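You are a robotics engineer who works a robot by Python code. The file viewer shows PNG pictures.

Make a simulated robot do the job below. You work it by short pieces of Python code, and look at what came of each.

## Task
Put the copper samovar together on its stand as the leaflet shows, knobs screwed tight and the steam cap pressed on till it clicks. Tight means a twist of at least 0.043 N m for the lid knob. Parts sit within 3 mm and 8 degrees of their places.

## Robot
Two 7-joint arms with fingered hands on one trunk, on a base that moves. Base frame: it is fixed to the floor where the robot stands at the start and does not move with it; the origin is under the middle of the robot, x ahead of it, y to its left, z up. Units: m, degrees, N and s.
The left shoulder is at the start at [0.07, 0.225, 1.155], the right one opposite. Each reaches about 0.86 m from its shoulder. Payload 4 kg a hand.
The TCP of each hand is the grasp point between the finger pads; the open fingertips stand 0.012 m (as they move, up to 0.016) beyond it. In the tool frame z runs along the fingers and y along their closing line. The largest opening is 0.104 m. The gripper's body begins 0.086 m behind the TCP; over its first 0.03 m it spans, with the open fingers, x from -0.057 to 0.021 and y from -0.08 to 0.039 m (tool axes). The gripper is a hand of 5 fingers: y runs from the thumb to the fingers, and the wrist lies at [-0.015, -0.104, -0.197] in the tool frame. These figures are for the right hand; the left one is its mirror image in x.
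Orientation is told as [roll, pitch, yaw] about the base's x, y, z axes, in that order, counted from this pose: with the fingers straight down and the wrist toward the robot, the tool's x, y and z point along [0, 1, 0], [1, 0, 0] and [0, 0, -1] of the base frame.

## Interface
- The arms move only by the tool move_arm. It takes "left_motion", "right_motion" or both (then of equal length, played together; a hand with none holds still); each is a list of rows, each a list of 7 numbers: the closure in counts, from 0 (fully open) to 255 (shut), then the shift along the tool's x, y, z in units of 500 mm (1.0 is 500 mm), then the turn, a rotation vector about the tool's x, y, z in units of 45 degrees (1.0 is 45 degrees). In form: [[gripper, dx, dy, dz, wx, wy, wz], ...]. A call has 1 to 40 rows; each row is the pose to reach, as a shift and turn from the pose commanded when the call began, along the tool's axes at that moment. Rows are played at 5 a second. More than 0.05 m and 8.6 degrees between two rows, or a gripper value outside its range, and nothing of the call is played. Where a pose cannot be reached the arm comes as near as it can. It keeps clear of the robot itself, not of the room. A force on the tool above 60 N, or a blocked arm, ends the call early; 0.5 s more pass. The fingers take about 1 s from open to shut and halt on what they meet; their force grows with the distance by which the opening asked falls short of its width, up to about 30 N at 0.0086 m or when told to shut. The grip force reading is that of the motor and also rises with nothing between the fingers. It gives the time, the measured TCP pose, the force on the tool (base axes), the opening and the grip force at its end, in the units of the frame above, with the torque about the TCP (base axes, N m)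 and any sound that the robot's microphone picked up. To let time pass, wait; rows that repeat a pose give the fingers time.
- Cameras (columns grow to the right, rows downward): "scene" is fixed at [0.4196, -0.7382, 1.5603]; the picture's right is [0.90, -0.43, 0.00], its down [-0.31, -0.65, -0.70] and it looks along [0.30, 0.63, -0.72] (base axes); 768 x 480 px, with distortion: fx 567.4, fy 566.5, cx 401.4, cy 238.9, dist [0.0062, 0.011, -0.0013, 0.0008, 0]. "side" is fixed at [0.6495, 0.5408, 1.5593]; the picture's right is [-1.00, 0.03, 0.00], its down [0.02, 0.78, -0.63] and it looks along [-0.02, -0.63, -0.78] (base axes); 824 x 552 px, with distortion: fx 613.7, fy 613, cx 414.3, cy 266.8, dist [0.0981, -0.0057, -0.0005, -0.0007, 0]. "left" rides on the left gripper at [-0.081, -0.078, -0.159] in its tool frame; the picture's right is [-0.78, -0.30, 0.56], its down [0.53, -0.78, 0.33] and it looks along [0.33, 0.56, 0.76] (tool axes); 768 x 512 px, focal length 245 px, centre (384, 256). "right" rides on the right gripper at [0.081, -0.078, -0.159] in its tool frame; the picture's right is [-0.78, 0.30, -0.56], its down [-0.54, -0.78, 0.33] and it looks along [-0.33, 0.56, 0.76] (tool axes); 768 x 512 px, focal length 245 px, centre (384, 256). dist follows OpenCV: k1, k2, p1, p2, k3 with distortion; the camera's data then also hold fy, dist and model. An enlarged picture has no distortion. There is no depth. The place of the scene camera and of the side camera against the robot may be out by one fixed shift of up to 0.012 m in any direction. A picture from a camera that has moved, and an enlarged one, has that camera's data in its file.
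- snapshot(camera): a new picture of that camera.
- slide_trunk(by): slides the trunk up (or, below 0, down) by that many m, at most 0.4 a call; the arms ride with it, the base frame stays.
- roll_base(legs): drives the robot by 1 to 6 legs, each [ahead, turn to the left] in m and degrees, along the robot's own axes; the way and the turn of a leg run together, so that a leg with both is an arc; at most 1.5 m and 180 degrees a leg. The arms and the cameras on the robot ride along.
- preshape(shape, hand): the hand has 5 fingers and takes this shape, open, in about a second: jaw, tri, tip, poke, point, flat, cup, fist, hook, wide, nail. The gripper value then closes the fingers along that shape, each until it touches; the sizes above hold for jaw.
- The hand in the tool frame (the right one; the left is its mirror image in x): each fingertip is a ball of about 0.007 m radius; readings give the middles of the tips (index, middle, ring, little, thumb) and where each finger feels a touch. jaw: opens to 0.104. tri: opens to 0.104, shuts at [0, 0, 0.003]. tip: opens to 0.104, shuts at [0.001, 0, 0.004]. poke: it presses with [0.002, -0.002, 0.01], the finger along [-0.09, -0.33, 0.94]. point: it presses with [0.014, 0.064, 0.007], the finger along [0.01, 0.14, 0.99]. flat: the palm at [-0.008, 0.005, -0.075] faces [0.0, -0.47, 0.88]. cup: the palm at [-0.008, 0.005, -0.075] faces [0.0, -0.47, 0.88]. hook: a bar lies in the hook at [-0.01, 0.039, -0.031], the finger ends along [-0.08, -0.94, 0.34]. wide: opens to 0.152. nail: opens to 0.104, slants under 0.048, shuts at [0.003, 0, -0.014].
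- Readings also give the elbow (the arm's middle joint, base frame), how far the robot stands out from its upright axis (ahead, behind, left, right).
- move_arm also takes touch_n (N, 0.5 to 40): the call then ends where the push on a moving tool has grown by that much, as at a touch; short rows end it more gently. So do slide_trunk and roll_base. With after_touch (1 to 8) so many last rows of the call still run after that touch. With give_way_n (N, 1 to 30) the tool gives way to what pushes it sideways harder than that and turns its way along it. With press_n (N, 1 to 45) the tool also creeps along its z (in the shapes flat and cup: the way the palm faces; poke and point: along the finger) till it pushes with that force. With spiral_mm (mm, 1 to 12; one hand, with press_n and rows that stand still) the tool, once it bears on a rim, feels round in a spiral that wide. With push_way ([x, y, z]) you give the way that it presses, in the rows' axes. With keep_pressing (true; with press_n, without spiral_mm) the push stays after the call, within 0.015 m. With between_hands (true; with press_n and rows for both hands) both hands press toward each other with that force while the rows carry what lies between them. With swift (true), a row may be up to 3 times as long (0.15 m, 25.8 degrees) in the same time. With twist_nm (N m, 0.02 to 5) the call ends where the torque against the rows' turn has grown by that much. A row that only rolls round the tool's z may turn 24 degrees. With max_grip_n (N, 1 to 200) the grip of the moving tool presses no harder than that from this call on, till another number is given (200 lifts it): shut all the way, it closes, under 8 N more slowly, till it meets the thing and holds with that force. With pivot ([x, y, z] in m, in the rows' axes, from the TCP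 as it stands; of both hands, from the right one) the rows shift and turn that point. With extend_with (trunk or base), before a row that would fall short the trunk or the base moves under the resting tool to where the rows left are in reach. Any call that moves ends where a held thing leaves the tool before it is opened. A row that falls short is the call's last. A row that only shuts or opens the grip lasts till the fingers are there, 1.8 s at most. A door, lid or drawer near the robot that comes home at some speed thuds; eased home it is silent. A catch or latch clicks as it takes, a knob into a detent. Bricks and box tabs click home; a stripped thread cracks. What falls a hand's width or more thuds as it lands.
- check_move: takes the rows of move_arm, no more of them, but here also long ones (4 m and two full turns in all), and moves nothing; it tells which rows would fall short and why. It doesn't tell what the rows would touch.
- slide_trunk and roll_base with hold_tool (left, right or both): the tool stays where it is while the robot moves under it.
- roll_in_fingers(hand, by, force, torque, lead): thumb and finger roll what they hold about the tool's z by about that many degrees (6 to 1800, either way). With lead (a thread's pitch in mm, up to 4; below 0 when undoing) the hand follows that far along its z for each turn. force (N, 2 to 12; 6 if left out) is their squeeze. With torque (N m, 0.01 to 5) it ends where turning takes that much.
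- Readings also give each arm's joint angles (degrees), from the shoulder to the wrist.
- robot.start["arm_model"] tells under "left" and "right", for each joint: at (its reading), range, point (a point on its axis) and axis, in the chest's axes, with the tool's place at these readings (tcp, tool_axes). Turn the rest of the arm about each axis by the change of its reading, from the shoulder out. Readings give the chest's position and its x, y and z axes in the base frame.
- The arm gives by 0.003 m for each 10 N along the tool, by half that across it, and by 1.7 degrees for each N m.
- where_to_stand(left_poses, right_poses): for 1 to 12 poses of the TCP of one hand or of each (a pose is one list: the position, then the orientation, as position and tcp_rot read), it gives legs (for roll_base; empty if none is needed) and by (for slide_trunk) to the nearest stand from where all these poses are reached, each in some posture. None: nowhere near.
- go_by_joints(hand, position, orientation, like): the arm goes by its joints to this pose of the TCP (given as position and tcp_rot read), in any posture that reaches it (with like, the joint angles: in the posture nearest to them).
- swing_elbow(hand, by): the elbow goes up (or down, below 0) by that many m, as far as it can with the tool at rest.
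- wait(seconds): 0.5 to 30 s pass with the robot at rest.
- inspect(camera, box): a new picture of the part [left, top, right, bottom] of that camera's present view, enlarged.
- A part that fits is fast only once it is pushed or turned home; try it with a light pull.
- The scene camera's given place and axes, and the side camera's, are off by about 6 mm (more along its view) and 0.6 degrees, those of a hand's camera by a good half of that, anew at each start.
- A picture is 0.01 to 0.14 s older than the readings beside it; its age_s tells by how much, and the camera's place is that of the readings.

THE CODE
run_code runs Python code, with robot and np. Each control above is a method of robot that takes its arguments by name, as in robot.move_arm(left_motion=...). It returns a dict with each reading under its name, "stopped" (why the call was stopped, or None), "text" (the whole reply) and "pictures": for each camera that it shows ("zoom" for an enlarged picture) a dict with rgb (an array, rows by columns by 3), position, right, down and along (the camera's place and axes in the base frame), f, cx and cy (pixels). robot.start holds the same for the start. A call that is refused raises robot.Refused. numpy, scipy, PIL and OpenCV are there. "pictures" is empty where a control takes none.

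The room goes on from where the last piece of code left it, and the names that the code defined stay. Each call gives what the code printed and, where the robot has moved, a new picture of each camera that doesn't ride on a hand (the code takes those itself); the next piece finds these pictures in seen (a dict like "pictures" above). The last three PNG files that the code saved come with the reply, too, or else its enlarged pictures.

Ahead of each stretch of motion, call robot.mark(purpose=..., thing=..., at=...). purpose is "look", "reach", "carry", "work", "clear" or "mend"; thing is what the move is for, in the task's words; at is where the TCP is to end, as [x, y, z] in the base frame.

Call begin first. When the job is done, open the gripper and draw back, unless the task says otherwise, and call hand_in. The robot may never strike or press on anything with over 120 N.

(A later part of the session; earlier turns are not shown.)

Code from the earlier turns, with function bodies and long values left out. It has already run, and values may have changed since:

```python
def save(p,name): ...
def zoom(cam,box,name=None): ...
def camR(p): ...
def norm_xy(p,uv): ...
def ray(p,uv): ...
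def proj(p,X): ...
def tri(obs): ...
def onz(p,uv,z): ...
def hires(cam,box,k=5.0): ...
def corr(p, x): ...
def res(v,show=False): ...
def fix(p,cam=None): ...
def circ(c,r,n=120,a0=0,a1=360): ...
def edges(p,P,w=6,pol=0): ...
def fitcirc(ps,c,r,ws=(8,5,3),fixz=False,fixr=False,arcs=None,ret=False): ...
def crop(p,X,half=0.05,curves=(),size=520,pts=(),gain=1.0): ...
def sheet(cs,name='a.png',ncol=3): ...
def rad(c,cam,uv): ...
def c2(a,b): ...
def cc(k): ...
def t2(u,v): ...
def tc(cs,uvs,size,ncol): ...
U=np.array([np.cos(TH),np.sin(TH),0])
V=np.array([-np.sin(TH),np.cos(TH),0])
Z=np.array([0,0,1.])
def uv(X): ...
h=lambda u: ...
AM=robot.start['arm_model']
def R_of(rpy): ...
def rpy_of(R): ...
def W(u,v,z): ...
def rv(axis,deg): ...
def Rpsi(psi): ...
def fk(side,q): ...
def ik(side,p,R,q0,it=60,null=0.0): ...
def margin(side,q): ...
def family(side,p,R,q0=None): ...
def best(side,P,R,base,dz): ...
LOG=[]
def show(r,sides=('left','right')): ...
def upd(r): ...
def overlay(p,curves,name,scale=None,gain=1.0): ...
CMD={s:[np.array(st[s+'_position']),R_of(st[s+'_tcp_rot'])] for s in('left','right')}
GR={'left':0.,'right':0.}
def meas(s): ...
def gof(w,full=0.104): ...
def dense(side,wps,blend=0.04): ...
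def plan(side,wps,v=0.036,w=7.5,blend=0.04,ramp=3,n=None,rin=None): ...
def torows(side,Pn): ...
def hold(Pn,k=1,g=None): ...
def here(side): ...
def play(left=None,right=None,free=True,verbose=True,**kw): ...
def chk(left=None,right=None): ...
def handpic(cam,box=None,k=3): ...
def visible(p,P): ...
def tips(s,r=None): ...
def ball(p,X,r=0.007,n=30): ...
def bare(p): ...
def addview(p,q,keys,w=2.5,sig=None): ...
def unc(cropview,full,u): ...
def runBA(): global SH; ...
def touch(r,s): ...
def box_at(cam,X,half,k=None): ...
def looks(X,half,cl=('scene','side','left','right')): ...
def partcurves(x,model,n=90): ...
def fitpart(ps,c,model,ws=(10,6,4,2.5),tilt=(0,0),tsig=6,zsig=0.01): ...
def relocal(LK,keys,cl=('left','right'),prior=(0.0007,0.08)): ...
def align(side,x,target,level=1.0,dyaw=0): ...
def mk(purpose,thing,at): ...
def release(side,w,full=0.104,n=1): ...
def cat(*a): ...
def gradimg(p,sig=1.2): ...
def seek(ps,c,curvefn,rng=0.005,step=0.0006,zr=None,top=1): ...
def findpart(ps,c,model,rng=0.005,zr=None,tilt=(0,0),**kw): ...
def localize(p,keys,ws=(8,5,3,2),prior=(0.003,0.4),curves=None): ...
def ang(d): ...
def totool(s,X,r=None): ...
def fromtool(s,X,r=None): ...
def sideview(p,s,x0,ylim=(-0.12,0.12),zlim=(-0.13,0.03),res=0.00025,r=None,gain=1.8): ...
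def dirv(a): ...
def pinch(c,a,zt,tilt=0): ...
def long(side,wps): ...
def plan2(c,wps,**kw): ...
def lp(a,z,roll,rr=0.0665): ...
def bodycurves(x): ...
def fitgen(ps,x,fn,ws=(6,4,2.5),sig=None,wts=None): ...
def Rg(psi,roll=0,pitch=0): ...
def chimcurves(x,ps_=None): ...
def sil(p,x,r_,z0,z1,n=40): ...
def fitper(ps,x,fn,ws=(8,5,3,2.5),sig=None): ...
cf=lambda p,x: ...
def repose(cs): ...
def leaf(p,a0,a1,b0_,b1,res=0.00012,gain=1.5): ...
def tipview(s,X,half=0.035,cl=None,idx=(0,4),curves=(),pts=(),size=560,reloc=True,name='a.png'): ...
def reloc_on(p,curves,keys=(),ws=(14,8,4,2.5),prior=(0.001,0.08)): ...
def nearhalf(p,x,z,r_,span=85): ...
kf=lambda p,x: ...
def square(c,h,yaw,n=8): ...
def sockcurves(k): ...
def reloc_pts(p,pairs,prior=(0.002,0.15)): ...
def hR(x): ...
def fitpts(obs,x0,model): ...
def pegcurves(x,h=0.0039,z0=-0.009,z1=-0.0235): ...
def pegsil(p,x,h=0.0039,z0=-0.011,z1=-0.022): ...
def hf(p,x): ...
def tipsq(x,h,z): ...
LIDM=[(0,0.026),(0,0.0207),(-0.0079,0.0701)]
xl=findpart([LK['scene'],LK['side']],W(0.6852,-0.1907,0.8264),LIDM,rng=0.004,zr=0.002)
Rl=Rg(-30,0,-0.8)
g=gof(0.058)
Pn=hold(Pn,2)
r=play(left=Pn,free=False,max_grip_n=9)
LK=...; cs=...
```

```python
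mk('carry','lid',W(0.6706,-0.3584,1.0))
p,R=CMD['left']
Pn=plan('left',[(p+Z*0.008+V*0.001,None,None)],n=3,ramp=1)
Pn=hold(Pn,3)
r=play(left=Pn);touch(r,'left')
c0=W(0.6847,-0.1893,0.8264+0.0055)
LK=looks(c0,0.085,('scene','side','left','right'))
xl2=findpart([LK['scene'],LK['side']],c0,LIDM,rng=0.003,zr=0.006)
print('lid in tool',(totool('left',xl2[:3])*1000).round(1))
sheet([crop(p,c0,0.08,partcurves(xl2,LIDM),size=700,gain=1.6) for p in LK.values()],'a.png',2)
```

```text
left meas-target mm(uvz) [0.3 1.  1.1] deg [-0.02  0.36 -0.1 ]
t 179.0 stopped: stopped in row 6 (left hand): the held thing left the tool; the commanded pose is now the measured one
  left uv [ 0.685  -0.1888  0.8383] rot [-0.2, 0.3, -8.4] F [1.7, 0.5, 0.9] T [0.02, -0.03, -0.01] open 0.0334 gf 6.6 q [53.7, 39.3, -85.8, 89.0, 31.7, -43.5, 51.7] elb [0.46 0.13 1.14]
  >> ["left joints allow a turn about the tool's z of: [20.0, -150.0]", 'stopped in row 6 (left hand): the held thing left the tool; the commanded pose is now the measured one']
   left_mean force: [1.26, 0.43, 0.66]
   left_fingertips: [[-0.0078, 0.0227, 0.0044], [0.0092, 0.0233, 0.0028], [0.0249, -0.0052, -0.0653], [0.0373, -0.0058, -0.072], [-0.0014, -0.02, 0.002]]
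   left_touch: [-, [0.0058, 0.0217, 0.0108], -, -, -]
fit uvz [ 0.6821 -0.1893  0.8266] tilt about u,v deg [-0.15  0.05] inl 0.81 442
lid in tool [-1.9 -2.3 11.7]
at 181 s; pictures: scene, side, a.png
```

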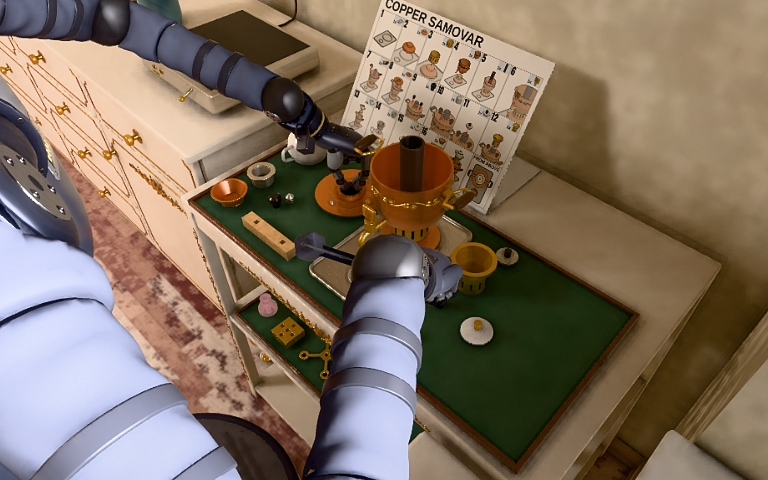

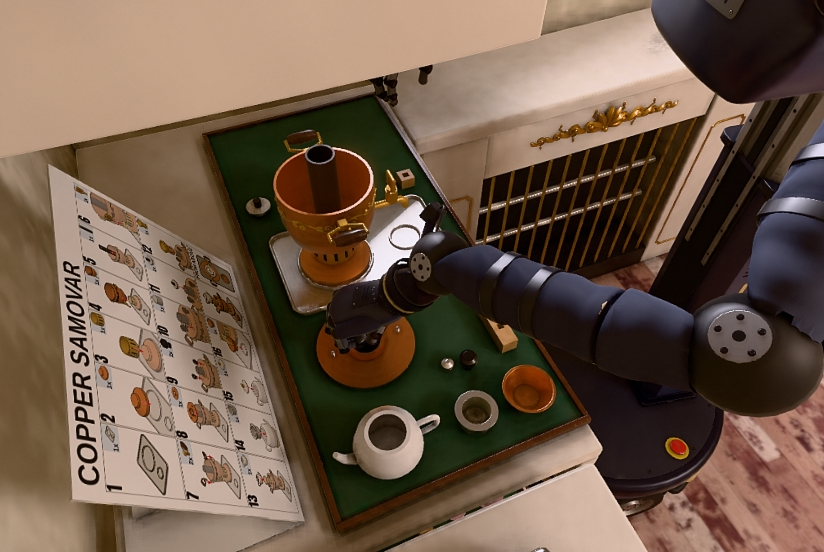

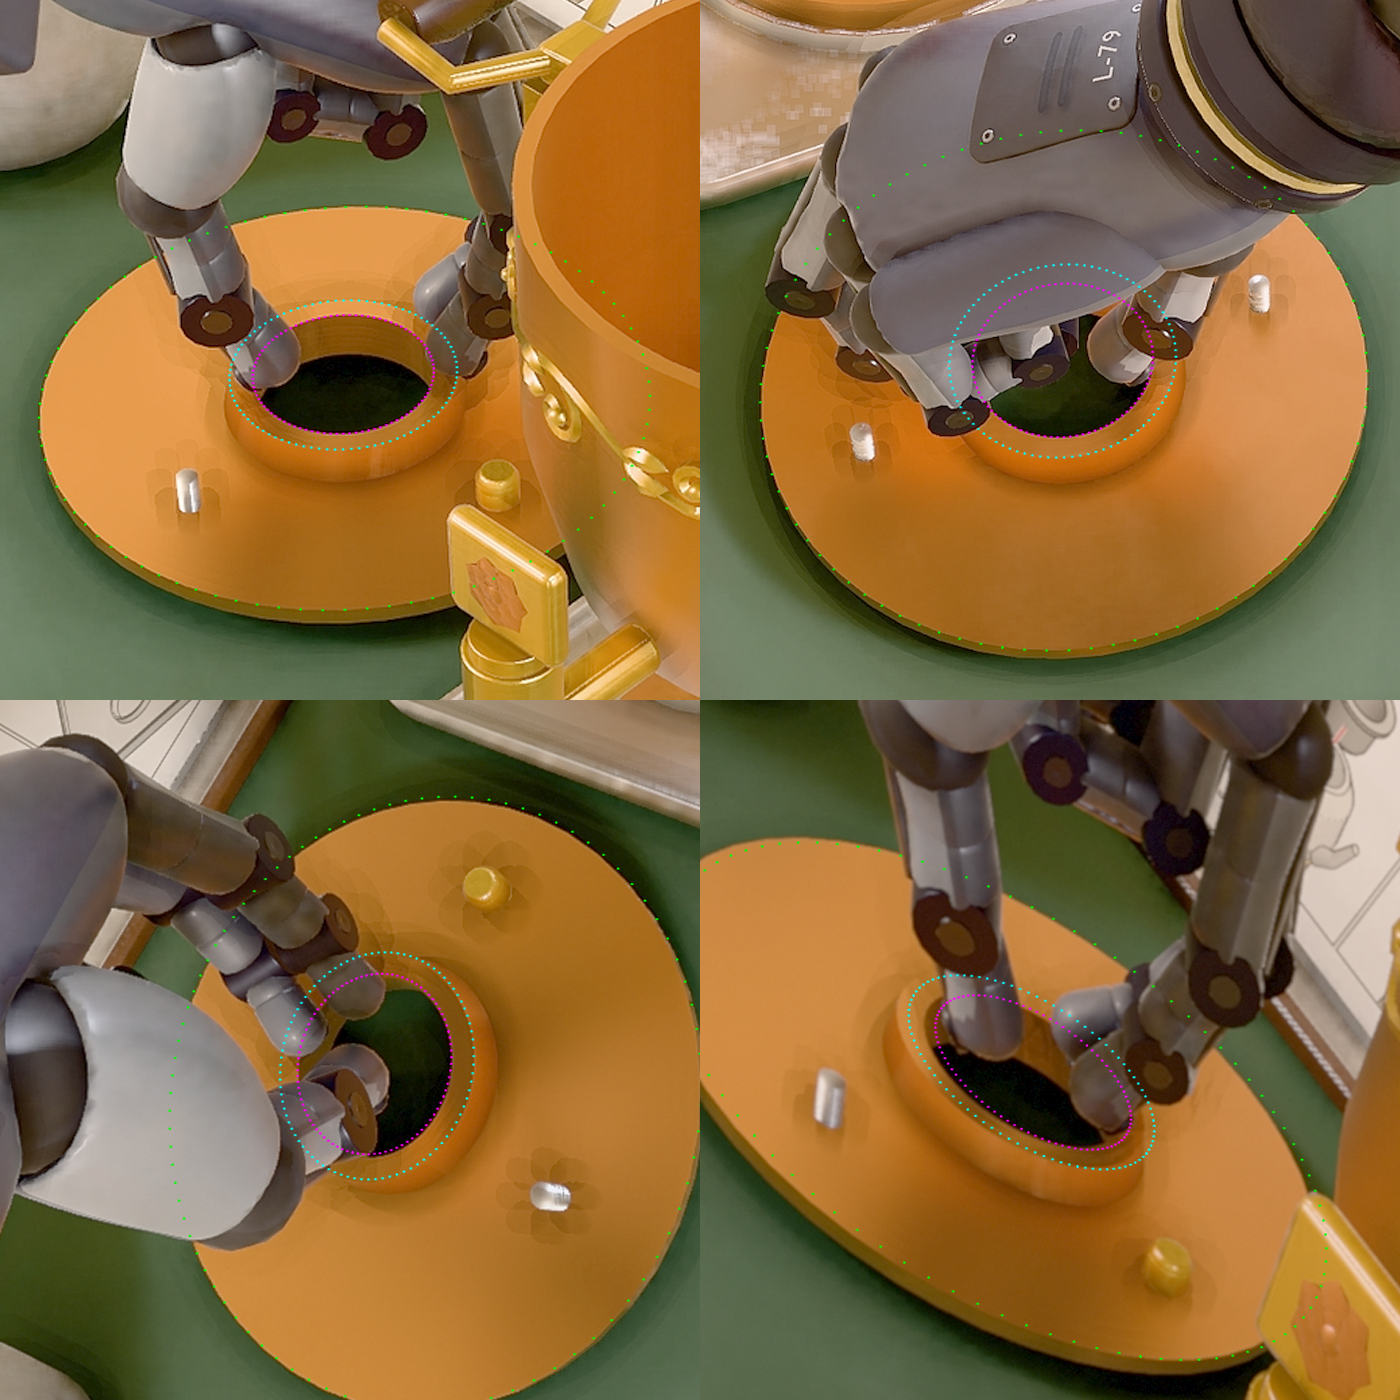

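```python
for k in ['b0','b0f','BODY','chim','CH','cf','key0','keyc','keyb','xb','xb2','xh','xh2','x1']:
    v=globals().get(k)
    try: print(k, np.round(np.array(v,float),4).tolist())
    except Exception as e: print(k,type(v), str(v)[:200])
for r in LOG:
    if 'left_position' in r and r['t']>70:
        print(r['t'],'L',np.round(uv(r['left_position']),4).tolist(),r['left_force'][2],r.get('left_mean force'),'R',np.round(uv(r['right_position']),4).tolist(),r['right_force'][2],r.get('right_mean force'))
sheet([crop(p,W(0.6847,-0.1903,0.825)+d*0.03*dirv(-30),0.018,size=520) for p in (cs[0],cs[1],cs[3]) for d in(-1,1)],'a.png',2)
```

```text
b0 [0.1756, -0.1678, 1.3006]
b0f [0.9074, -0.3336, 0.9278, 0.0002, 0.0003]
BODY [0.7557, -0.085, 0.9835, -0.0007, -0.001, -0.0116]
chim [0.6119, 0.0016, 0.9572]
CH [0.7555, -0.0847, 1.0296, -0.0038, -0.0017]
cf <class 'function'> <function <lambda> at 0x7fd5fc528fe0>
key0 [0.6409, -0.2626, 0.8538]
keyc [0.6409, -0.2628, 0.8445]
keyb [0.6409, -0.2628, 0.8272]
xb [0.7557, -0.0852, 0.9837, -0.0021, 0.001, -0.0064]
xb2 [0.7557, -0.0841, 1.0004, -0.0152, -0.0131, 0.0184]
xh [0.7286, -0.0112, 0.9987, -0.0259, -0.0219, 1.5812]
xh2 [0.7285, -0.0112, 0.9989, -0.0332, -0.017, 1.5806]
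x1 [0.7835, -0.1574, 0.9988, 0.0338, 0.0065, -1.5471]
71.0 L [0.6048, -0.5982, 0.9454] 0.5 None R [0.5968, -0.7107, 0.9452] -0.3 None
73.9 L [0.6032, -0.5951, 0.9184] -1.0 [0.82, -1.09, 0.02] R [0.5964, -0.7102, 0.9188] 0.1 [0.03, 1.33, -0.04]
75.1 L [0.603, -0.5946, 0.9386] -3.7 None R [0.5943, -0.7092, 0.9387] -4.1 None
77.2 L [0.5767, -0.592, 0.9182] -1.2 None R [0.5686, -0.7083, 0.9194] -1.2 None
78.8 L [0.5778, -0.5904, 0.9194] -0.1 [0.13, -0.84, -0.12] R [0.5695, -0.7087, 0.919] -2.3 [-0.87, 1.52, -2.51]
81.6 L [0.6382, -0.5985, 0.9163] 0.2 None R [0.5692, -0.7086, 0.9192] -1.6 None
83.7 L [0.6364, -0.5934, 0.9156] 0.8 [-0.36, -2.24, 0.04] R [0.5695, -0.7084, 0.9193] -1.6 [0.67, 1.44, -1.17]
85.0 L [0.6381, -0.5929, 0.9402] -3.5 None R [0.5696, -0.7079, 0.9411] -3.7 None
89.1 L [0.698, -0.2983, 0.9883] -3.2 None R [0.6389, -0.4174, 0.9925] -3.6 None
91.1 L [0.6991, -0.3001, 0.9723] -1.5 None R [0.6382, -0.4166, 0.9747] -1.9 None
92.6 L [0.6996, -0.2999, 0.9725] 0.2 [-0.22, -1.02, 0.03] R [0.637, -0.4178, 0.9749] -0.6 [0.13, 1.27, -0.03]
95.8 L [0.5898, -0.2249, 1.0304] -0.2 None R [0.4867, -0.5008, 0.9418] -0.1 None
98.7 L [0.5899, -0.2246, 1.0303] 0.1 None R [0.4871, -0.5007, 0.9415] 0.8 None
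101.9 L [0.5695, -0.2248, 0.9471] 0.9 [0.08, -0.22, -0.11] R [0.4871, -0.5008, 0.9416] -0.2 [-0.29, -0.04, -0.07]
106.1 L [0.6707, -0.3596, 1.0488] -2.2 None R [0.4872, -0.5009, 0.9414] 0.2 None
106.8 L [0.6698, -0.3614, 1.0343] -1.4 None R [0.4878, -0.5006, 0.9405] -0.3 None
108.5 L [0.6686, -0.3582, 1.0189] -0.1 None R [0.4875, -0.5005, 0.9405] 0.1 None
110.2 L [0.6684, -0.3579, 1.0184] 0.7 [0.02, 0.22, 0.19] R [0.4876, -0.5006, 0.9406] -0.2 [-0.2, -0.04, 0.09]
113.2 L [0.5314, -0.1356, 0.9473] 0.1 None R [0.4876, -0.5006, 0.9407] 0.4 None
114.1 L [0.5316, -0.1358, 0.9477] 0.1 None R [0.4875, -0.5004, 0.9407] 0.2 None
114.8 L [0.5316, -0.1358, 0.9477] -1.0 [-0.5, -0.23, -0.09] R [0.4875, -0.5005, 0.9406] -0.8 [0.39, -0.04, -0.02]
116.8 L [0.5316, -0.1357, 0.9477] -0.7 None R [0.497, -0.4815, 0.8489] -0.9 None
118.7 L [0.5317, -0.1357, 0.9477] -0.2 [0.08, 0.02, -0.06] R [0.4971, -0.4813, 0.8488] 0.8 [-0.04, -0.03, 0.2]
122.1 L [0.5317, -0.1358, 0.9477] -0.1 None R [0.5723, -0.3578, 0.9747] -0.3 None
124.2 L [0.5317, -0.1356, 0.9476] 0.9 None R [0.5699, -0.3578, 0.9502] -0.6 None
125.9 L [0.5316, -0.1357, 0.9477] -0.1 [-0.01, 0.14, 0.06] R [0.5699, -0.3579, 0.9506] -0.1 [0.04, 0.21, -0.03]
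129.0 L [0.5316, -0.1358, 0.9477] -0.9 None R [0.4603, -0.5399, 0.9506] 0.1 None
129.9 L [0.5316, -0.1357, 0.9477] 0.3 None R [0.4603, -0.5399, 0.9505] -0.1 None
131.3 L [0.5279, -0.1322, 0.8627] -0.1 None R [0.4603, -0.5401, 0.9505] 0.1 None
132.8 L [0.5291, -0.1325, 0.8438] 0.6 None R [0.4603, -0.5401, 0.9504] 0.7 None
134.4 L [0.5287, -0.1325, 0.8435] 0.3 [0.41, 0.17, 0.58] R [0.4602, -0.54, 0.9505] 0.5 [-0.26, 0.1, -0.04]
139.5 L [0.6708, -0.4656, 1.0053] -1.7 None R [0.4603, -0.5401, 0.9504] 0.7 None
141.7 L [0.6701, -0.4676, 0.9826] -0.3 None R [0.4603, -0.5402, 0.9504] -0.6 None
143.0 L [0.6702, -0.4682, 0.9825] -0.1 None R [0.4603, -0.5403, 0.9504] 1.4 None
147.8 L [0.5998, 0.0505, 1.0202] -0.1 None R [0.4603, -0.5399, 0.9505] 0.5 None
151.3 L [0.6, 0.0503, 1.0204] 0.4 None R [0.5283, -0.2092, 0.8622] 0.4 None
152.8 L [0.6, 0.0503, 1.0204] 0.4 None R [0.5298, -0.2093, 0.844] 1.0 None
154.4 L [0.5995, 0.0504, 1.0205] 0.7 [-0.1, 0.15, 0.06] R [0.5296, -0.2094, 0.8437] 0.4 [-0.42, -0.21, 0.8]
158.9 L [0.5999, 0.0505, 1.0203] 0.0 None R [0.6735, -0.2487, 1.0054] -1.1 None
161.3 L [0.5999, 0.0505, 1.0203] -0.1 None R [0.6718, -0.2508, 0.9826] -0.2 None
162.5 L [0.5998, 0.0505, 1.0203] -0.6 None R [0.6718, -0.2504, 0.9831] 0.5 None
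166.4 L [0.5997, 0.0502, 1.0205] -0.3 None R [0.4696, -0.5417, 0.9606] -0.6 None
169.3 L [0.6847, -0.1911, 0.8368] 0.2 None R [0.4705, -0.5429, 0.9585] 0.4 None
171.5 L [0.6864, -0.1903, 0.8319] 3.2 [-0.01, 0.13, 1.67] R [0.4703, -0.5428, 0.9588] 0.2 [-0.17, -0.04, -0.03]
172.9 L [0.6849, -0.1883, 0.8424] 0.7 None R [0.4697, -0.5407, 0.9587] -0.2 None
175.9 L [0.6849, -0.1887, 0.8297] 1.6 [0.31, 0.12, 1.93] R [0.4697, -0.5409, 0.9585] 1.1 [0.11, 0.17, -0.11]
177.4 L [0.6846, -0.189, 0.8296] 2.4 [0.58, -0.16, 2.37] R [0.4697, -0.5409, 0.9586] 0.9 [0.01, 0.01, 0.09]
179.0 L [0.685, -0.1888, 0.8383] 0.9 [1.26, 0.43, 0.66] R [0.47, -0.5409, 0.9585] -0.2 [-0.37, -0.07, -0.17]
at 181 s; pictures: a.png
```

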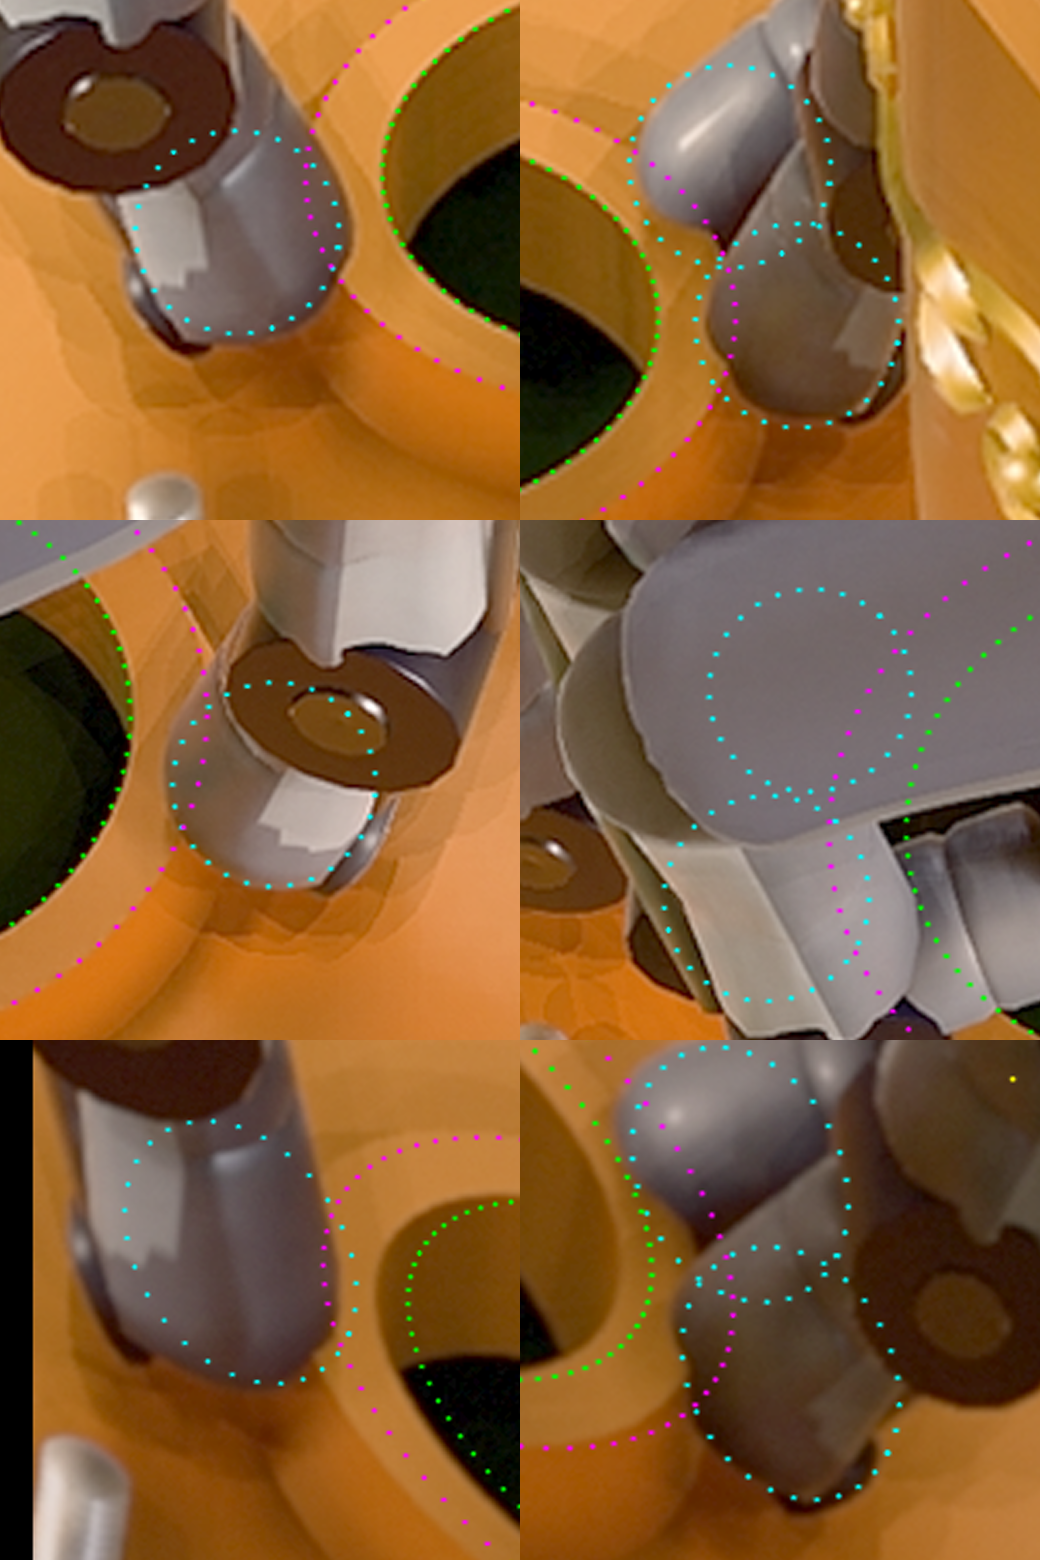

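```python
r0=robot.snapshot(camera='left');print([k for k in r0.keys()]);print(r0['text'][:600])
def lidcurves(x,n=90):
    R=hR(x);o=[]
    for dz,rr in LIDM: o.append(circ([0,0,dz],rr,n)@R.T+x[:3])
    return o
LP={'vent':[-0.049,0,0.0],'sL':[0,0.049,0.001],'sR':[0,-0.049,0.001]}
c0=xl2[:3]
LK=looks(c0,0.085,('scene','side','left','right'))
for k in['left','right']: LK[k]=reloc_on(LK[k],partcurves(xl2,LIDM)) if False else LK[k]
x=np.r_[xl2[:5],np.radians(90.5)]
cs=[]
for nm in LP:
    X=x[:3]+hR(x)@np.array(LP[nm])
    for c in['scene','side','left']:
        cs.append(crop(LK[c],X,0.012,size=400,gain=1.6,pts=[X,X-Z*(0.0079+LP[nm][2])]))
sheet(cs,'a.png',3)
BS=(0.1753,-0.1679,10.4)
for nm,s,P,R in [('G0','left',W(0.638,-0.189,0.8225),Rg(0,0,-3)),('G1','left',W(0.680,-0.136,0.8225),Rg(-91,0,-3)),
  ('Lp','left',W(0.734,-0.18,0.821),Rg(-90,13,0)),('Lh','left',W(0.7246,-0.358,1.05),Rg(-90,13,0)),('Ls','left',W(0.7246,-0.358,0.99),Rg(-90,13,0)),
  ('Rp','right',W(0.626,-0.18,0.821),Rg(90,20,0)),('Rh','right',W(0.6166,-0.358,1.05),Rg(90,20,0)),('Rs','right',W(0.6166,-0.358,0.99),Rg(90,20,0)),('Ru','right',W(0.626,-0.16,1.0),Rg(90,20,0))]:
    m,q,e=best(s,P,R,BS,0.147);print(nm,round(m,1),None if q is None else q.round(0),None if e is None else uv(e).round(2),'wrist',uv(P+R@np.array([0.015 if s=='left' else -0.015,-0.104,-0.197])).round(3))
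```

```text
['stopped', 'text', 'taken', 'pictures']
taken
G0 45.5 [ 55.  34. -98.  97.  13. -70.  99.] [0.47 0.11 1.14] wrist [ 0.524 -0.174  1.014]
G1 58.8 [ 44.  37. -61.  64.  99. -56. -75.] [0.44 0.13 1.11] wrist [ 0.697 -0.022  1.014]
Lp 55.9 [ 56.  33. -81.  61. 102. -38. -74.] [0.48 0.1  1.14] wrist [ 0.704 -0.076  1.016]
Lh 42.7 [ 85.  20. -92.  72.  95. -47. -34.] [0.54 0.02 1.27] wrist [ 0.695 -0.254  1.245]
Ls 41.5 [ 76.  18. -87.  69.  88. -46. -37.] [0.53 0.01 1.23] wrist [ 0.695 -0.254  1.185]
Rp -99 None None wrist [ 0.707 -0.284  1.001]
Rh 33.4 [ 84.  18. -92.  59. 129. -82. -59.] [ 0.42 -0.6   1.27] wrist [ 0.698 -0.462  1.23 ]
Rs 36.0 [ 79.  16. -95.  54. 128. -78. -64.] [ 0.42 -0.59  1.24] wrist [ 0.698 -0.462  1.17 ]
Ru 10.2 [ 76. -13. -87.  33. 119. -77. -56.] [ 0.45 -0.43  1.23] wrist [ 0.707 -0.264  1.18 ]
at 181 s; pictures: a.png
```

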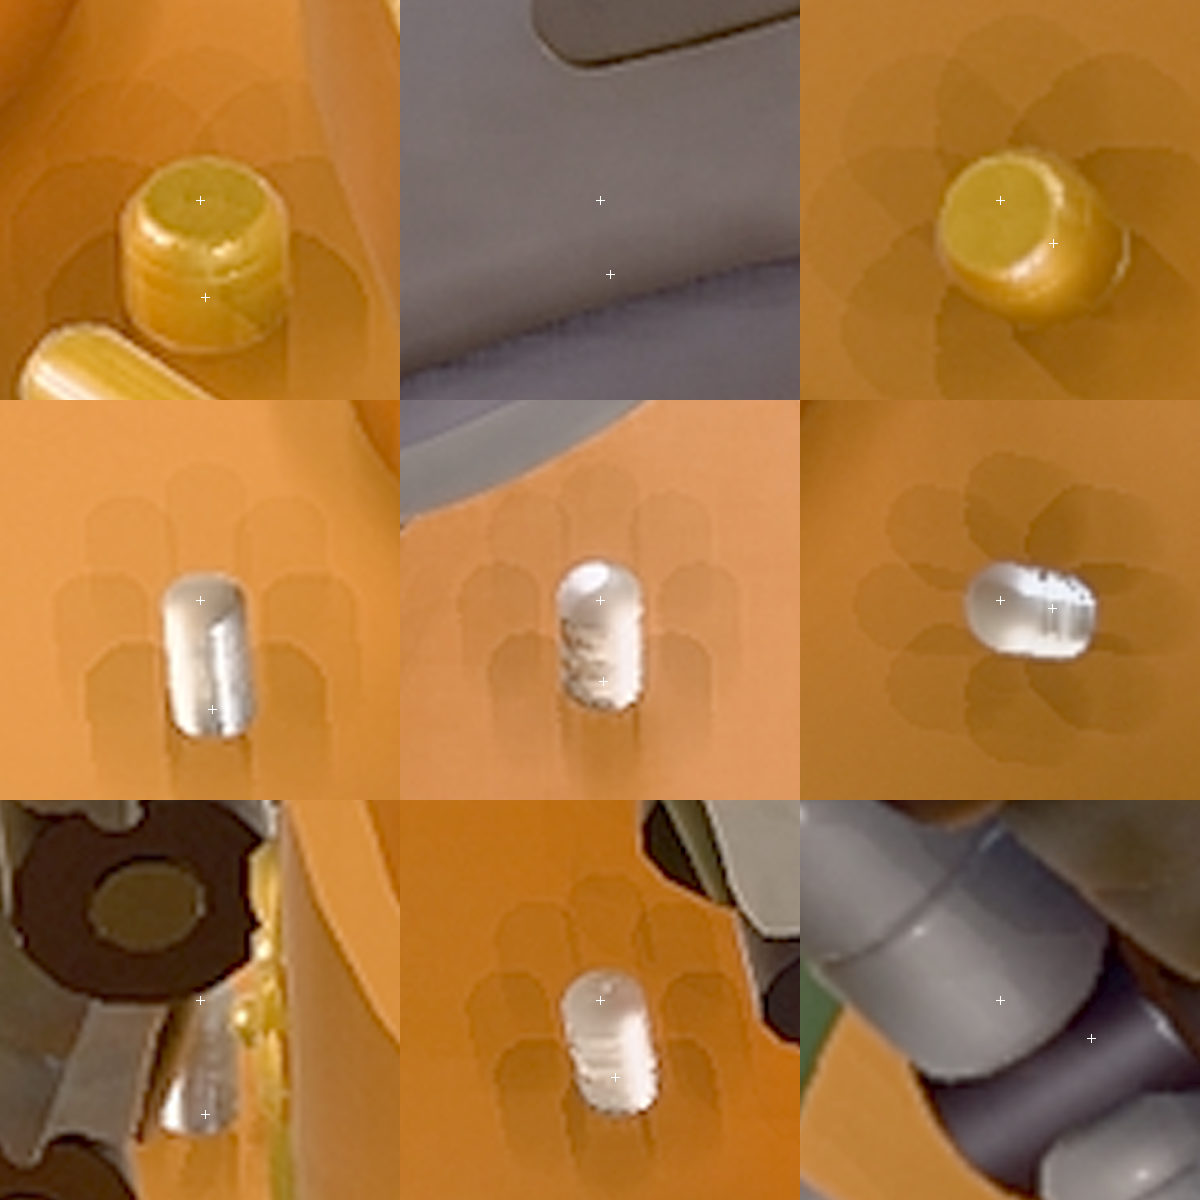

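```python
def dposes(c,A,op=0.088,rl=13,rr=20,psR=90):
    # c: lid centre at tip-centre height ; A: direction to the left hand
    h=(op+0.0163)/2;rad=np.sqrt(0.0755**2-h**2)
    RL=Rg(A-90,-rl,0);RR=Rg(A+psR,-rr if psR>0 else rr,0)
    return (c+dirv(A)*rad-RL[:,2]*0.0035,RL),(c-dirv(A)*rad-RR[:,2]*0.0035,RR)
for A in(-15,0,15,30):
  for nm,c in[('pick',W(0.68,-0.18,0.817)),('up',W(0.68,-0.16,1.0)),('hover',W(0.6706,-0.358,1.05)),('seat',W(0.6706,-0.358,0.986))]:
    o=[]
    for s,(P,R) in zip(('left','right'),dposes(c,A)):
        m,q,e=best(s,P,R,BS,0.147);o.append((round(m,1),None if q is None else q.round(0).tolist(),None if e is None else uv(e).round(2).tolist(),uv(P+R@np.array([0.015 if s=='left' else -0.015,-0.104,-0.197])).round(3).tolist()))
    print(A,nm,o)
print(AM['right']['range'])
```

```text
-15 pick [(-99, None, None, [0.817, -0.109, 1.009]), (np.float64(25.3), [54.0, 2.0, -94.0, 69.0, 45.0, -33.0, -13.0], [0.39, -0.5, 1.11], [0.548, -0.252, 1.011])]
-15 up [(np.float64(30.5), [81.0, 22.0, -94.0, 38.0, 129.0, -84.0, -80.0], [0.54, 0.03, 1.25], [0.817, -0.089, 1.192]), (np.float64(27.2), [72.0, 4.0, -88.0, 88.0, 54.0, -52.0, -4.0], [0.43, -0.52, 1.2], [0.548, -0.232, 1.194])]
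-15 hover [(-99, None, None, [0.808, -0.287, 1.242]), (np.float64(38.1), [91.0, 35.0, -102.0, 106.0, 78.0, -38.0, -17.0], [0.37, -0.68, 1.3], [0.538, -0.43, 1.244])]
-15 seat [(-99, None, None, [0.808, -0.287, 1.178]), (np.float64(41.3), [65.0, 35.0, -79.0, 103.0, 65.0, -49.0, -26.0], [0.34, -0.67, 1.18], [0.538, -0.43, 1.18])]
0 pick [(-99, None, None, [0.794, -0.076, 1.009]), (np.float64(27.7), [54.0, 5.0, -90.0, 66.0, 71.0, -33.0, -50.0], [0.39, -0.51, 1.11], [0.571, -0.284, 1.011])]
0 up [(np.float64(38.9), [75.0, 32.0, -80.0, 52.0, 118.0, -76.0, -62.0], [0.52, 0.09, 1.23], [0.794, -0.056, 1.192]), (np.float64(30.6), [71.0, 8.0, -86.0, 86.0, 71.0, -49.0, -31.0], [0.43, -0.54, 1.2], [0.571, -0.264, 1.194])]
0 hover [(np.float64(28.4), [85.0, 5.0, -92.0, 35.0, 127.0, -71.0, -53.0], [0.54, -0.07, 1.27], [0.785, -0.254, 1.242]), (np.float64(43.5), [67.0, 36.0, -70.0, 101.0, 86.0, -59.0, -51.0], [0.34, -0.68, 1.2], [0.562, -0.462, 1.244])]
0 seat [(np.float64(24.5), [77.0, 2.0, -85.0, 27.0, 119.0, -70.0, -59.0], [0.53, -0.09, 1.23], [0.785, -0.254, 1.178]), (np.float64(46.7), [64.0, 36.0, -76.0, 97.0, 84.0, -52.0, -55.0], [0.34, -0.68, 1.18], [0.562, -0.462, 1.18])]
15 pick [(np.float64(31.7), [46.0, 9.0, -7.0, 34.0, 51.0, -78.0, -71.0], [0.47, -0.01, 1.09], [0.764, -0.05, 1.009]), (np.float64(27.2), [55.0, 4.0, -87.0, 59.0, 92.0, -42.0, -84.0], [0.39, -0.51, 1.11], [0.602, -0.309, 1.011])]
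15 up [(np.float64(49.6), [72.0, 40.0, -78.0, 65.0, 113.0, -65.0, -45.0], [0.5, 0.13, 1.22], [0.764, -0.03, 1.192]), (np.float64(31.8), [76.0, 9.0, -90.0, 80.0, 95.0, -47.0, -59.0], [0.43, -0.55, 1.22], [0.602, -0.289, 1.194])]
15 hover [(np.float64(39.8), [84.0, 17.0, -91.0, 56.0, 116.0, -57.0, -30.0], [0.54, -0.0, 1.27], [0.754, -0.228, 1.242]), (np.float64(51.5), [73.0, 36.0, -76.0, 92.0, 104.0, -62.0, -75.0], [0.35, -0.68, 1.22], [0.592, -0.487, 1.244])]
15 seat [(np.float64(37.7), [79.0, 15.0, -94.0, 51.0, 119.0, -53.0, -36.0], [0.54, -0.01, 1.24], [0.754, -0.228, 1.178]), (np.float64(54.8), [69.0, 35.0, -80.0, 89.0, 103.0, -56.0, -80.0], [0.35, -0.68, 1.2], [0.592, -0.487, 1.18])]
30 pick [(np.float64(50.7), [46.0, 30.0, -57.0, 53.0, 93.0, -52.0, -45.0], [0.46, 0.09, 1.11], [0.727, -0.033, 1.009]), (np.float64(23.3), [60.0, 0.0, -94.0, 47.0, 115.0, -51.0, -111.0], [0.41, -0.49, 1.14], [0.638, -0.325, 1.011])]
30 up [(np.float64(59.5), [69.0, 48.0, -76.0, 77.0, 104.0, -56.0, -26.0], [0.48, 0.17, 1.22], [0.727, -0.013, 1.192]), (np.float64(30.1), [79.0, 7.0, -93.0, 71.0, 115.0, -54.0, -87.0], [0.44, -0.54, 1.24], [0.638, -0.305, 1.194])]
30 hover [(np.float64(47.3), [84.0, 24.0, -91.0, 71.0, 102.0, -49.0, -4.0], [0.54, 0.04, 1.27], [0.718, -0.211, 1.242]), (np.float64(45.3), [79.0, 34.0, -83.0, 82.0, 118.0, -70.0, -97.0], [0.37, -0.67, 1.25], [0.628, -0.503, 1.244])]
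30 seat [(np.float64(45.7), [75.0, 23.0, -86.0, 67.0, 95.0, -47.0, -7.0], [0.53, 0.03, 1.22], [0.718, -0.211, 1.178]), (np.float64(47.0), [74.0, 32.0, -87.0, 79.0, 117.0, -65.0, -103.0], [0.37, -0.67, 1.22], [0.628, -0.503, 1.18])]
[[-66.0, 170.0], [-23.0, 147.0], [-147.0, 147.0], [2.0, 144.0], [-164.0, 164.0], [-115.0, 115.0], [-172.0, 172.0]]
at 181 s; pictures: none, as the robot has not moved
```

```python
lc=xl2[:3].copy();lc[2]=0.8264
Rg0=Rg(0,0,-4)
Pg0=lc-U*0.0440;Pg0[2]=0.8226
mk('mend','lid',Pg0)
GR['left']=gof(0.02)
p,R=CMD['left'];g=gof(0.060)
Pn=plan('left',[(p+Z*0.012,None,gof(0.035)),(Pg0+Z*0.027,Rg0,g),(Pg0+Z*0.017,Rg0,g)],blend=0.008,ramp=2)
print(len(Pn));chk(left=Pn)
r=play(left=Pn)
LK,cs=tipview('left',W(0.638,-0.1893,0.825),half=0.06,cl=('scene','side','left','right'),idx=(0,1,4),curves=partcurves(xl2,LIDM),size=700)
print(np.array([uv(t-lc) for t in tips('left')]).round(4))
```

```text
7
check 7 rows: every row is in reach
left fingertips at the last pose, as now bent (base frame): [[0.676, 0.057, 0.835], [0.669, 0.072, 0.836], [0.643, 0.079, 0.895], [0.637, 0.089, 0.901], [0.653, 0.056, 0.836]]
left meas-target mm(uvz) [-0.2 -0.8  0.2] deg [-0.2  -0.1  -0.11]
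t 182.8 stopped: None
  left uv [ 0.6378 -0.1901  0.8398] rot [-0.2, -4.1, 21.6] F [0.7, 0.8, -0.2] T [0.03, -0.03, 0.03] open 0.058 gf 0.0 q [42.3, 35.0, -79.3, 100.3, 7.0, -73.5, 87.1] elb [0.44 0.12 1.1 ]
  >> ["left joints allow a turn about the tool's z of: [70.0, -110.0]"]
[[-0.0074 -0.0085  0.0126]
 [-0.0072  0.0074  0.0115]
 [-0.056   0.0248  0.0686]
 [-0.0576  0.0355  0.0747]
 [-0.0817 -0.0006  0.007 ]]
at 183 s; pictures: scene, side, a.png
```

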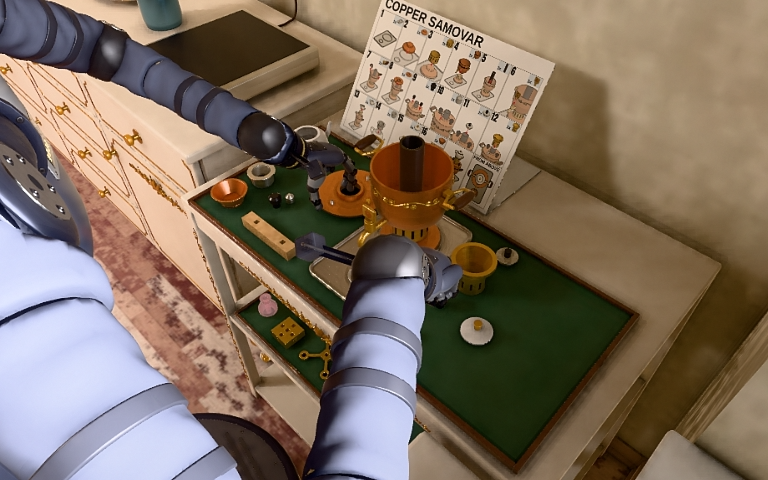

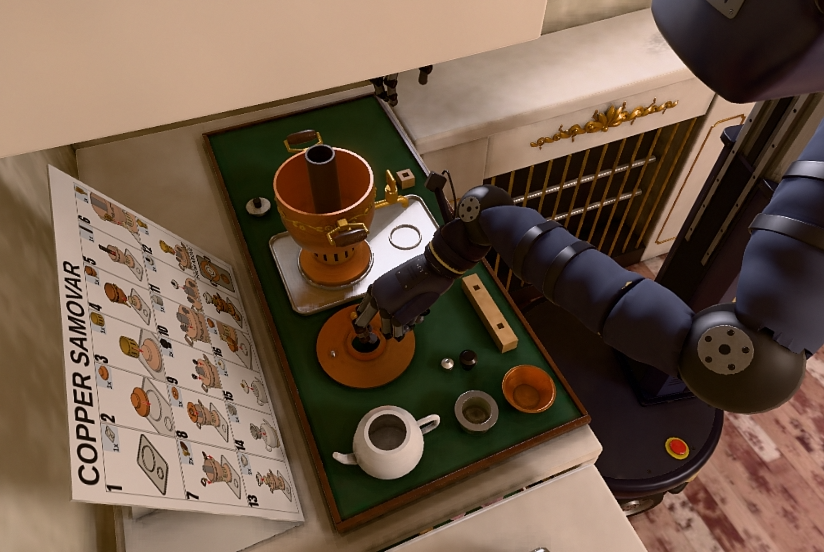

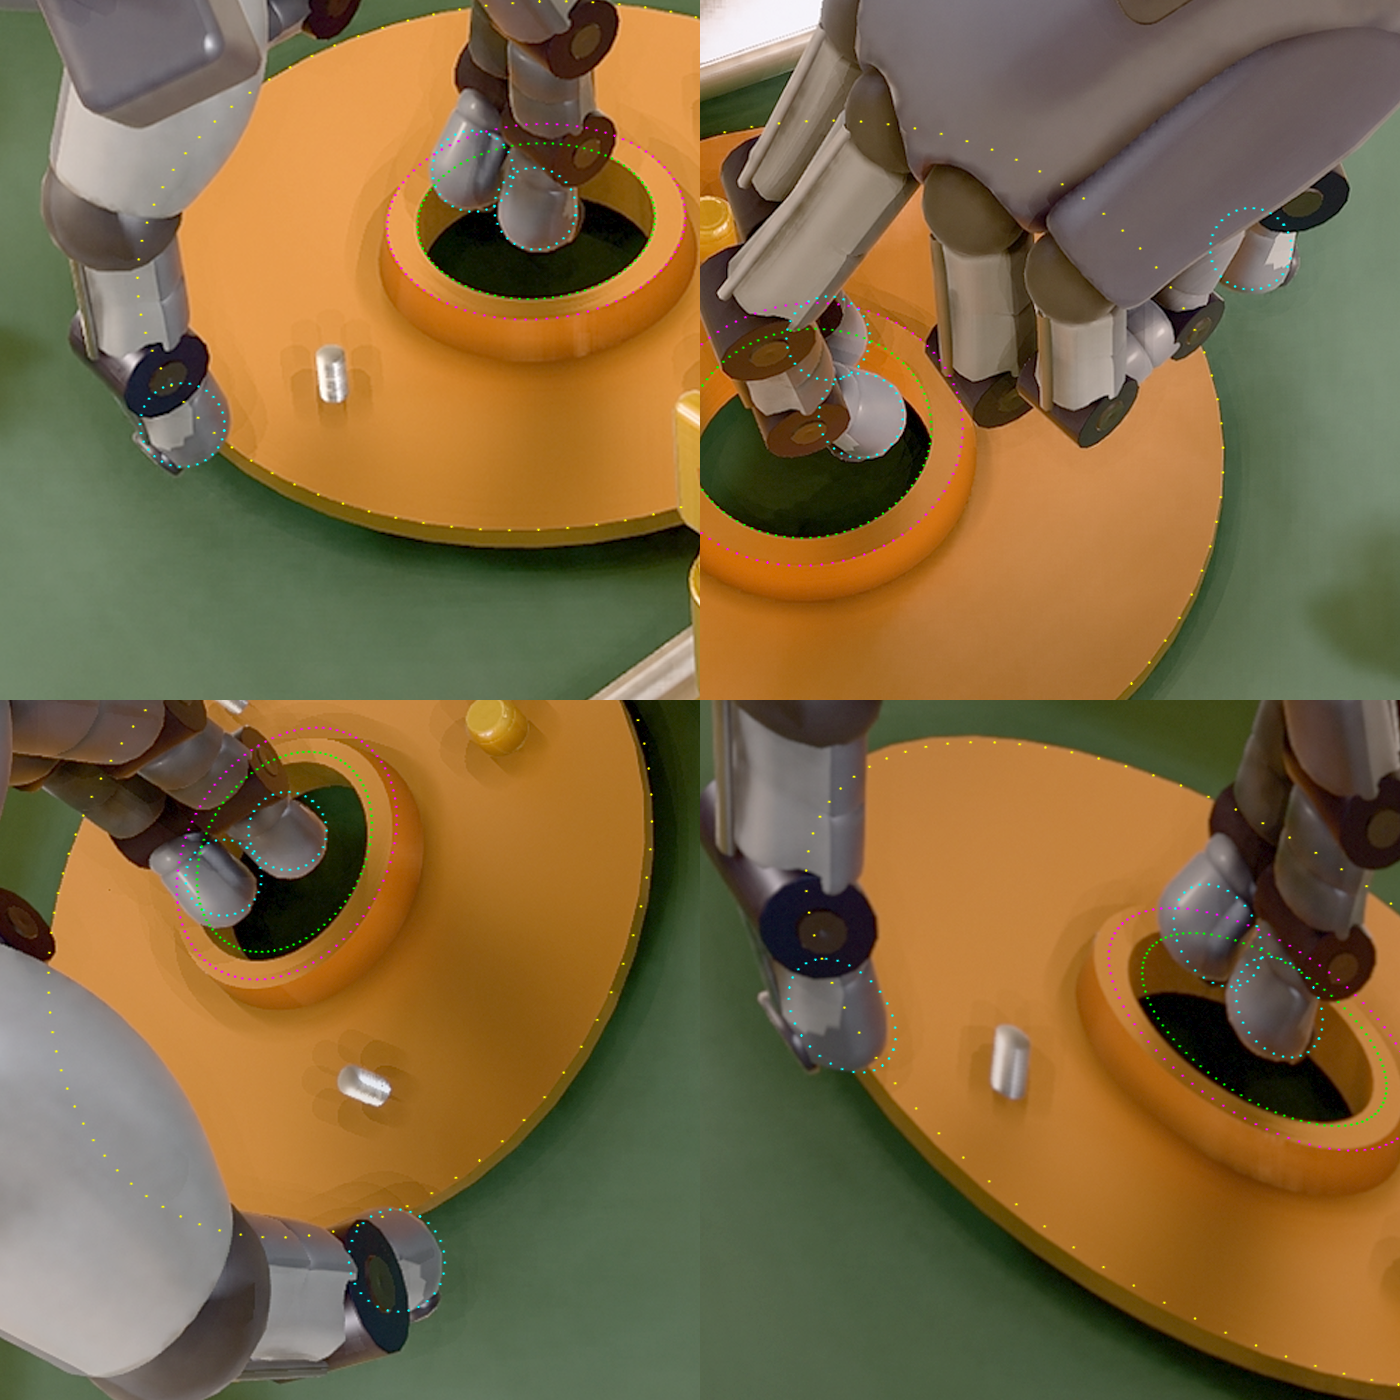

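```python
p,R=CMD['left']
Pg=p+W(0.0008,0.0006,-0.0166)
Pn=plan('left',[(Pg,None,None)],n=4,ramp=1)
Pn=hold(Pn,1);Pn=hold(Pn,1,255);Pn=hold(Pn,1)
r=play(left=Pn,max_grip_n=24);touch(r,'left')
print(np.array([uv(t-lc) for t in tips('left')]).round(4))
if r['left_gripper_force']>15 and not r['stopped'] and sum(isinstance(t,list) for t in r['left_touch'])>=3:
    p,R=CMD['left']
    Pn=hold(plan('left',[(p+Z*0.007,None,None)],n=3,ramp=1),2)
    r=play(left=Pn);touch(r,'left')
c0=lc+Z*0.006
LK=looks(c0,0.085,('scene','side','left','right'))
xl3=findpart([LK['scene'],LK['side']],c0,LIDM,rng=0.003,zr=0.006)
print('lid in tool',(totool('left',xl3[:3])*1000).round(1))
sheet([crop(p,c0,0.08,partcurves(xl3,LIDM),size=700,gain=1.6) for p in LK.values()],'a.png',2)
```

```text
left meas-target mm(uvz) [-0.2  1.1 -0.1] deg [-0.13  0.14 -0.17]
t 185.1 stopped: None
  left uv [ 0.6386 -0.1878  0.823 ] rot [-0.2, -3.9, 21.5] F [-1.0, -0.2, 0.0] T [0.0, 0.03, -0.07] open 0.0421 gf 23.9 q [41.1, 34.2, -79.6, 97.5, 5.7, -71.2, 87.5] elb [0.43 0.11 1.09]
  >> ["left joints allow a turn about the tool's z of: [80.0, -120.0]"]
   left_mean force: [0.16, 0.17, 0.37]
   left_fingertips: [[-0.008, 0.0277, 0.0034], [0.0083, 0.0292, 0.0042], [0.025, -0.0065, -0.0583], [0.0361, -0.0079, -0.066], [0.0006, -0.0305, 0.0024]]
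   left_touch: [[-0.01, 0.0248, 0.0036], [0.0107, 0.0261, 0.0038], -, -, [0.0005, -0.0263, 0.0025]]
[[-0.0156 -0.0067 -0.0049]
 [-0.014   0.0096 -0.0056]
 [-0.0538  0.0267  0.0542]
 [-0.0557  0.0378  0.0618]
 [-0.0737  0.0021 -0.0079]]
left meas-target mm(uvz) [ 0.3  0.2 -1.3] deg [-0.08  0.29 -0.11]
t 186.3 stopped: None
  left uv [ 0.6391 -0.1883  0.8287] rot [-0.2, -3.7, 21.5] F [0.3, 0.8, -1.0] T [0.01, 0.08, 0.01] open 0.0406 gf 24.1 q [41.4, 34.5, -79.2, 98.5, 6.3, -72.0, 87.0] elb [0.44 0.12 1.09]
  >> ["left joints allow a turn about the tool's z of: [70.0, -120.0]"]
   left_mean force: [-0.16, 0.11, -2.13]
   left_fingertips: [[-0.008, 0.0277, 0.0034], [0.0083, 0.0292, 0.0042], [0.0246, -0.0054, -0.0653], [0.0372, -0.0057, -0.0715], [0.0005, -0.0316, 0.0034]]
   left_touch: [[-0.01, 0.0252, 0.004], [0.0101, 0.0249, 0.0029], -, -, [-0.001, -0.0261, 0.0028]]
fit uvz [ 0.6824 -0.1889  0.8323] tilt about u,v deg [0.35 0.34] inl 0.83 493
lid in tool [-0.4 43.5 -0.8]
at 186 s; pictures: scene, side, a.png
```

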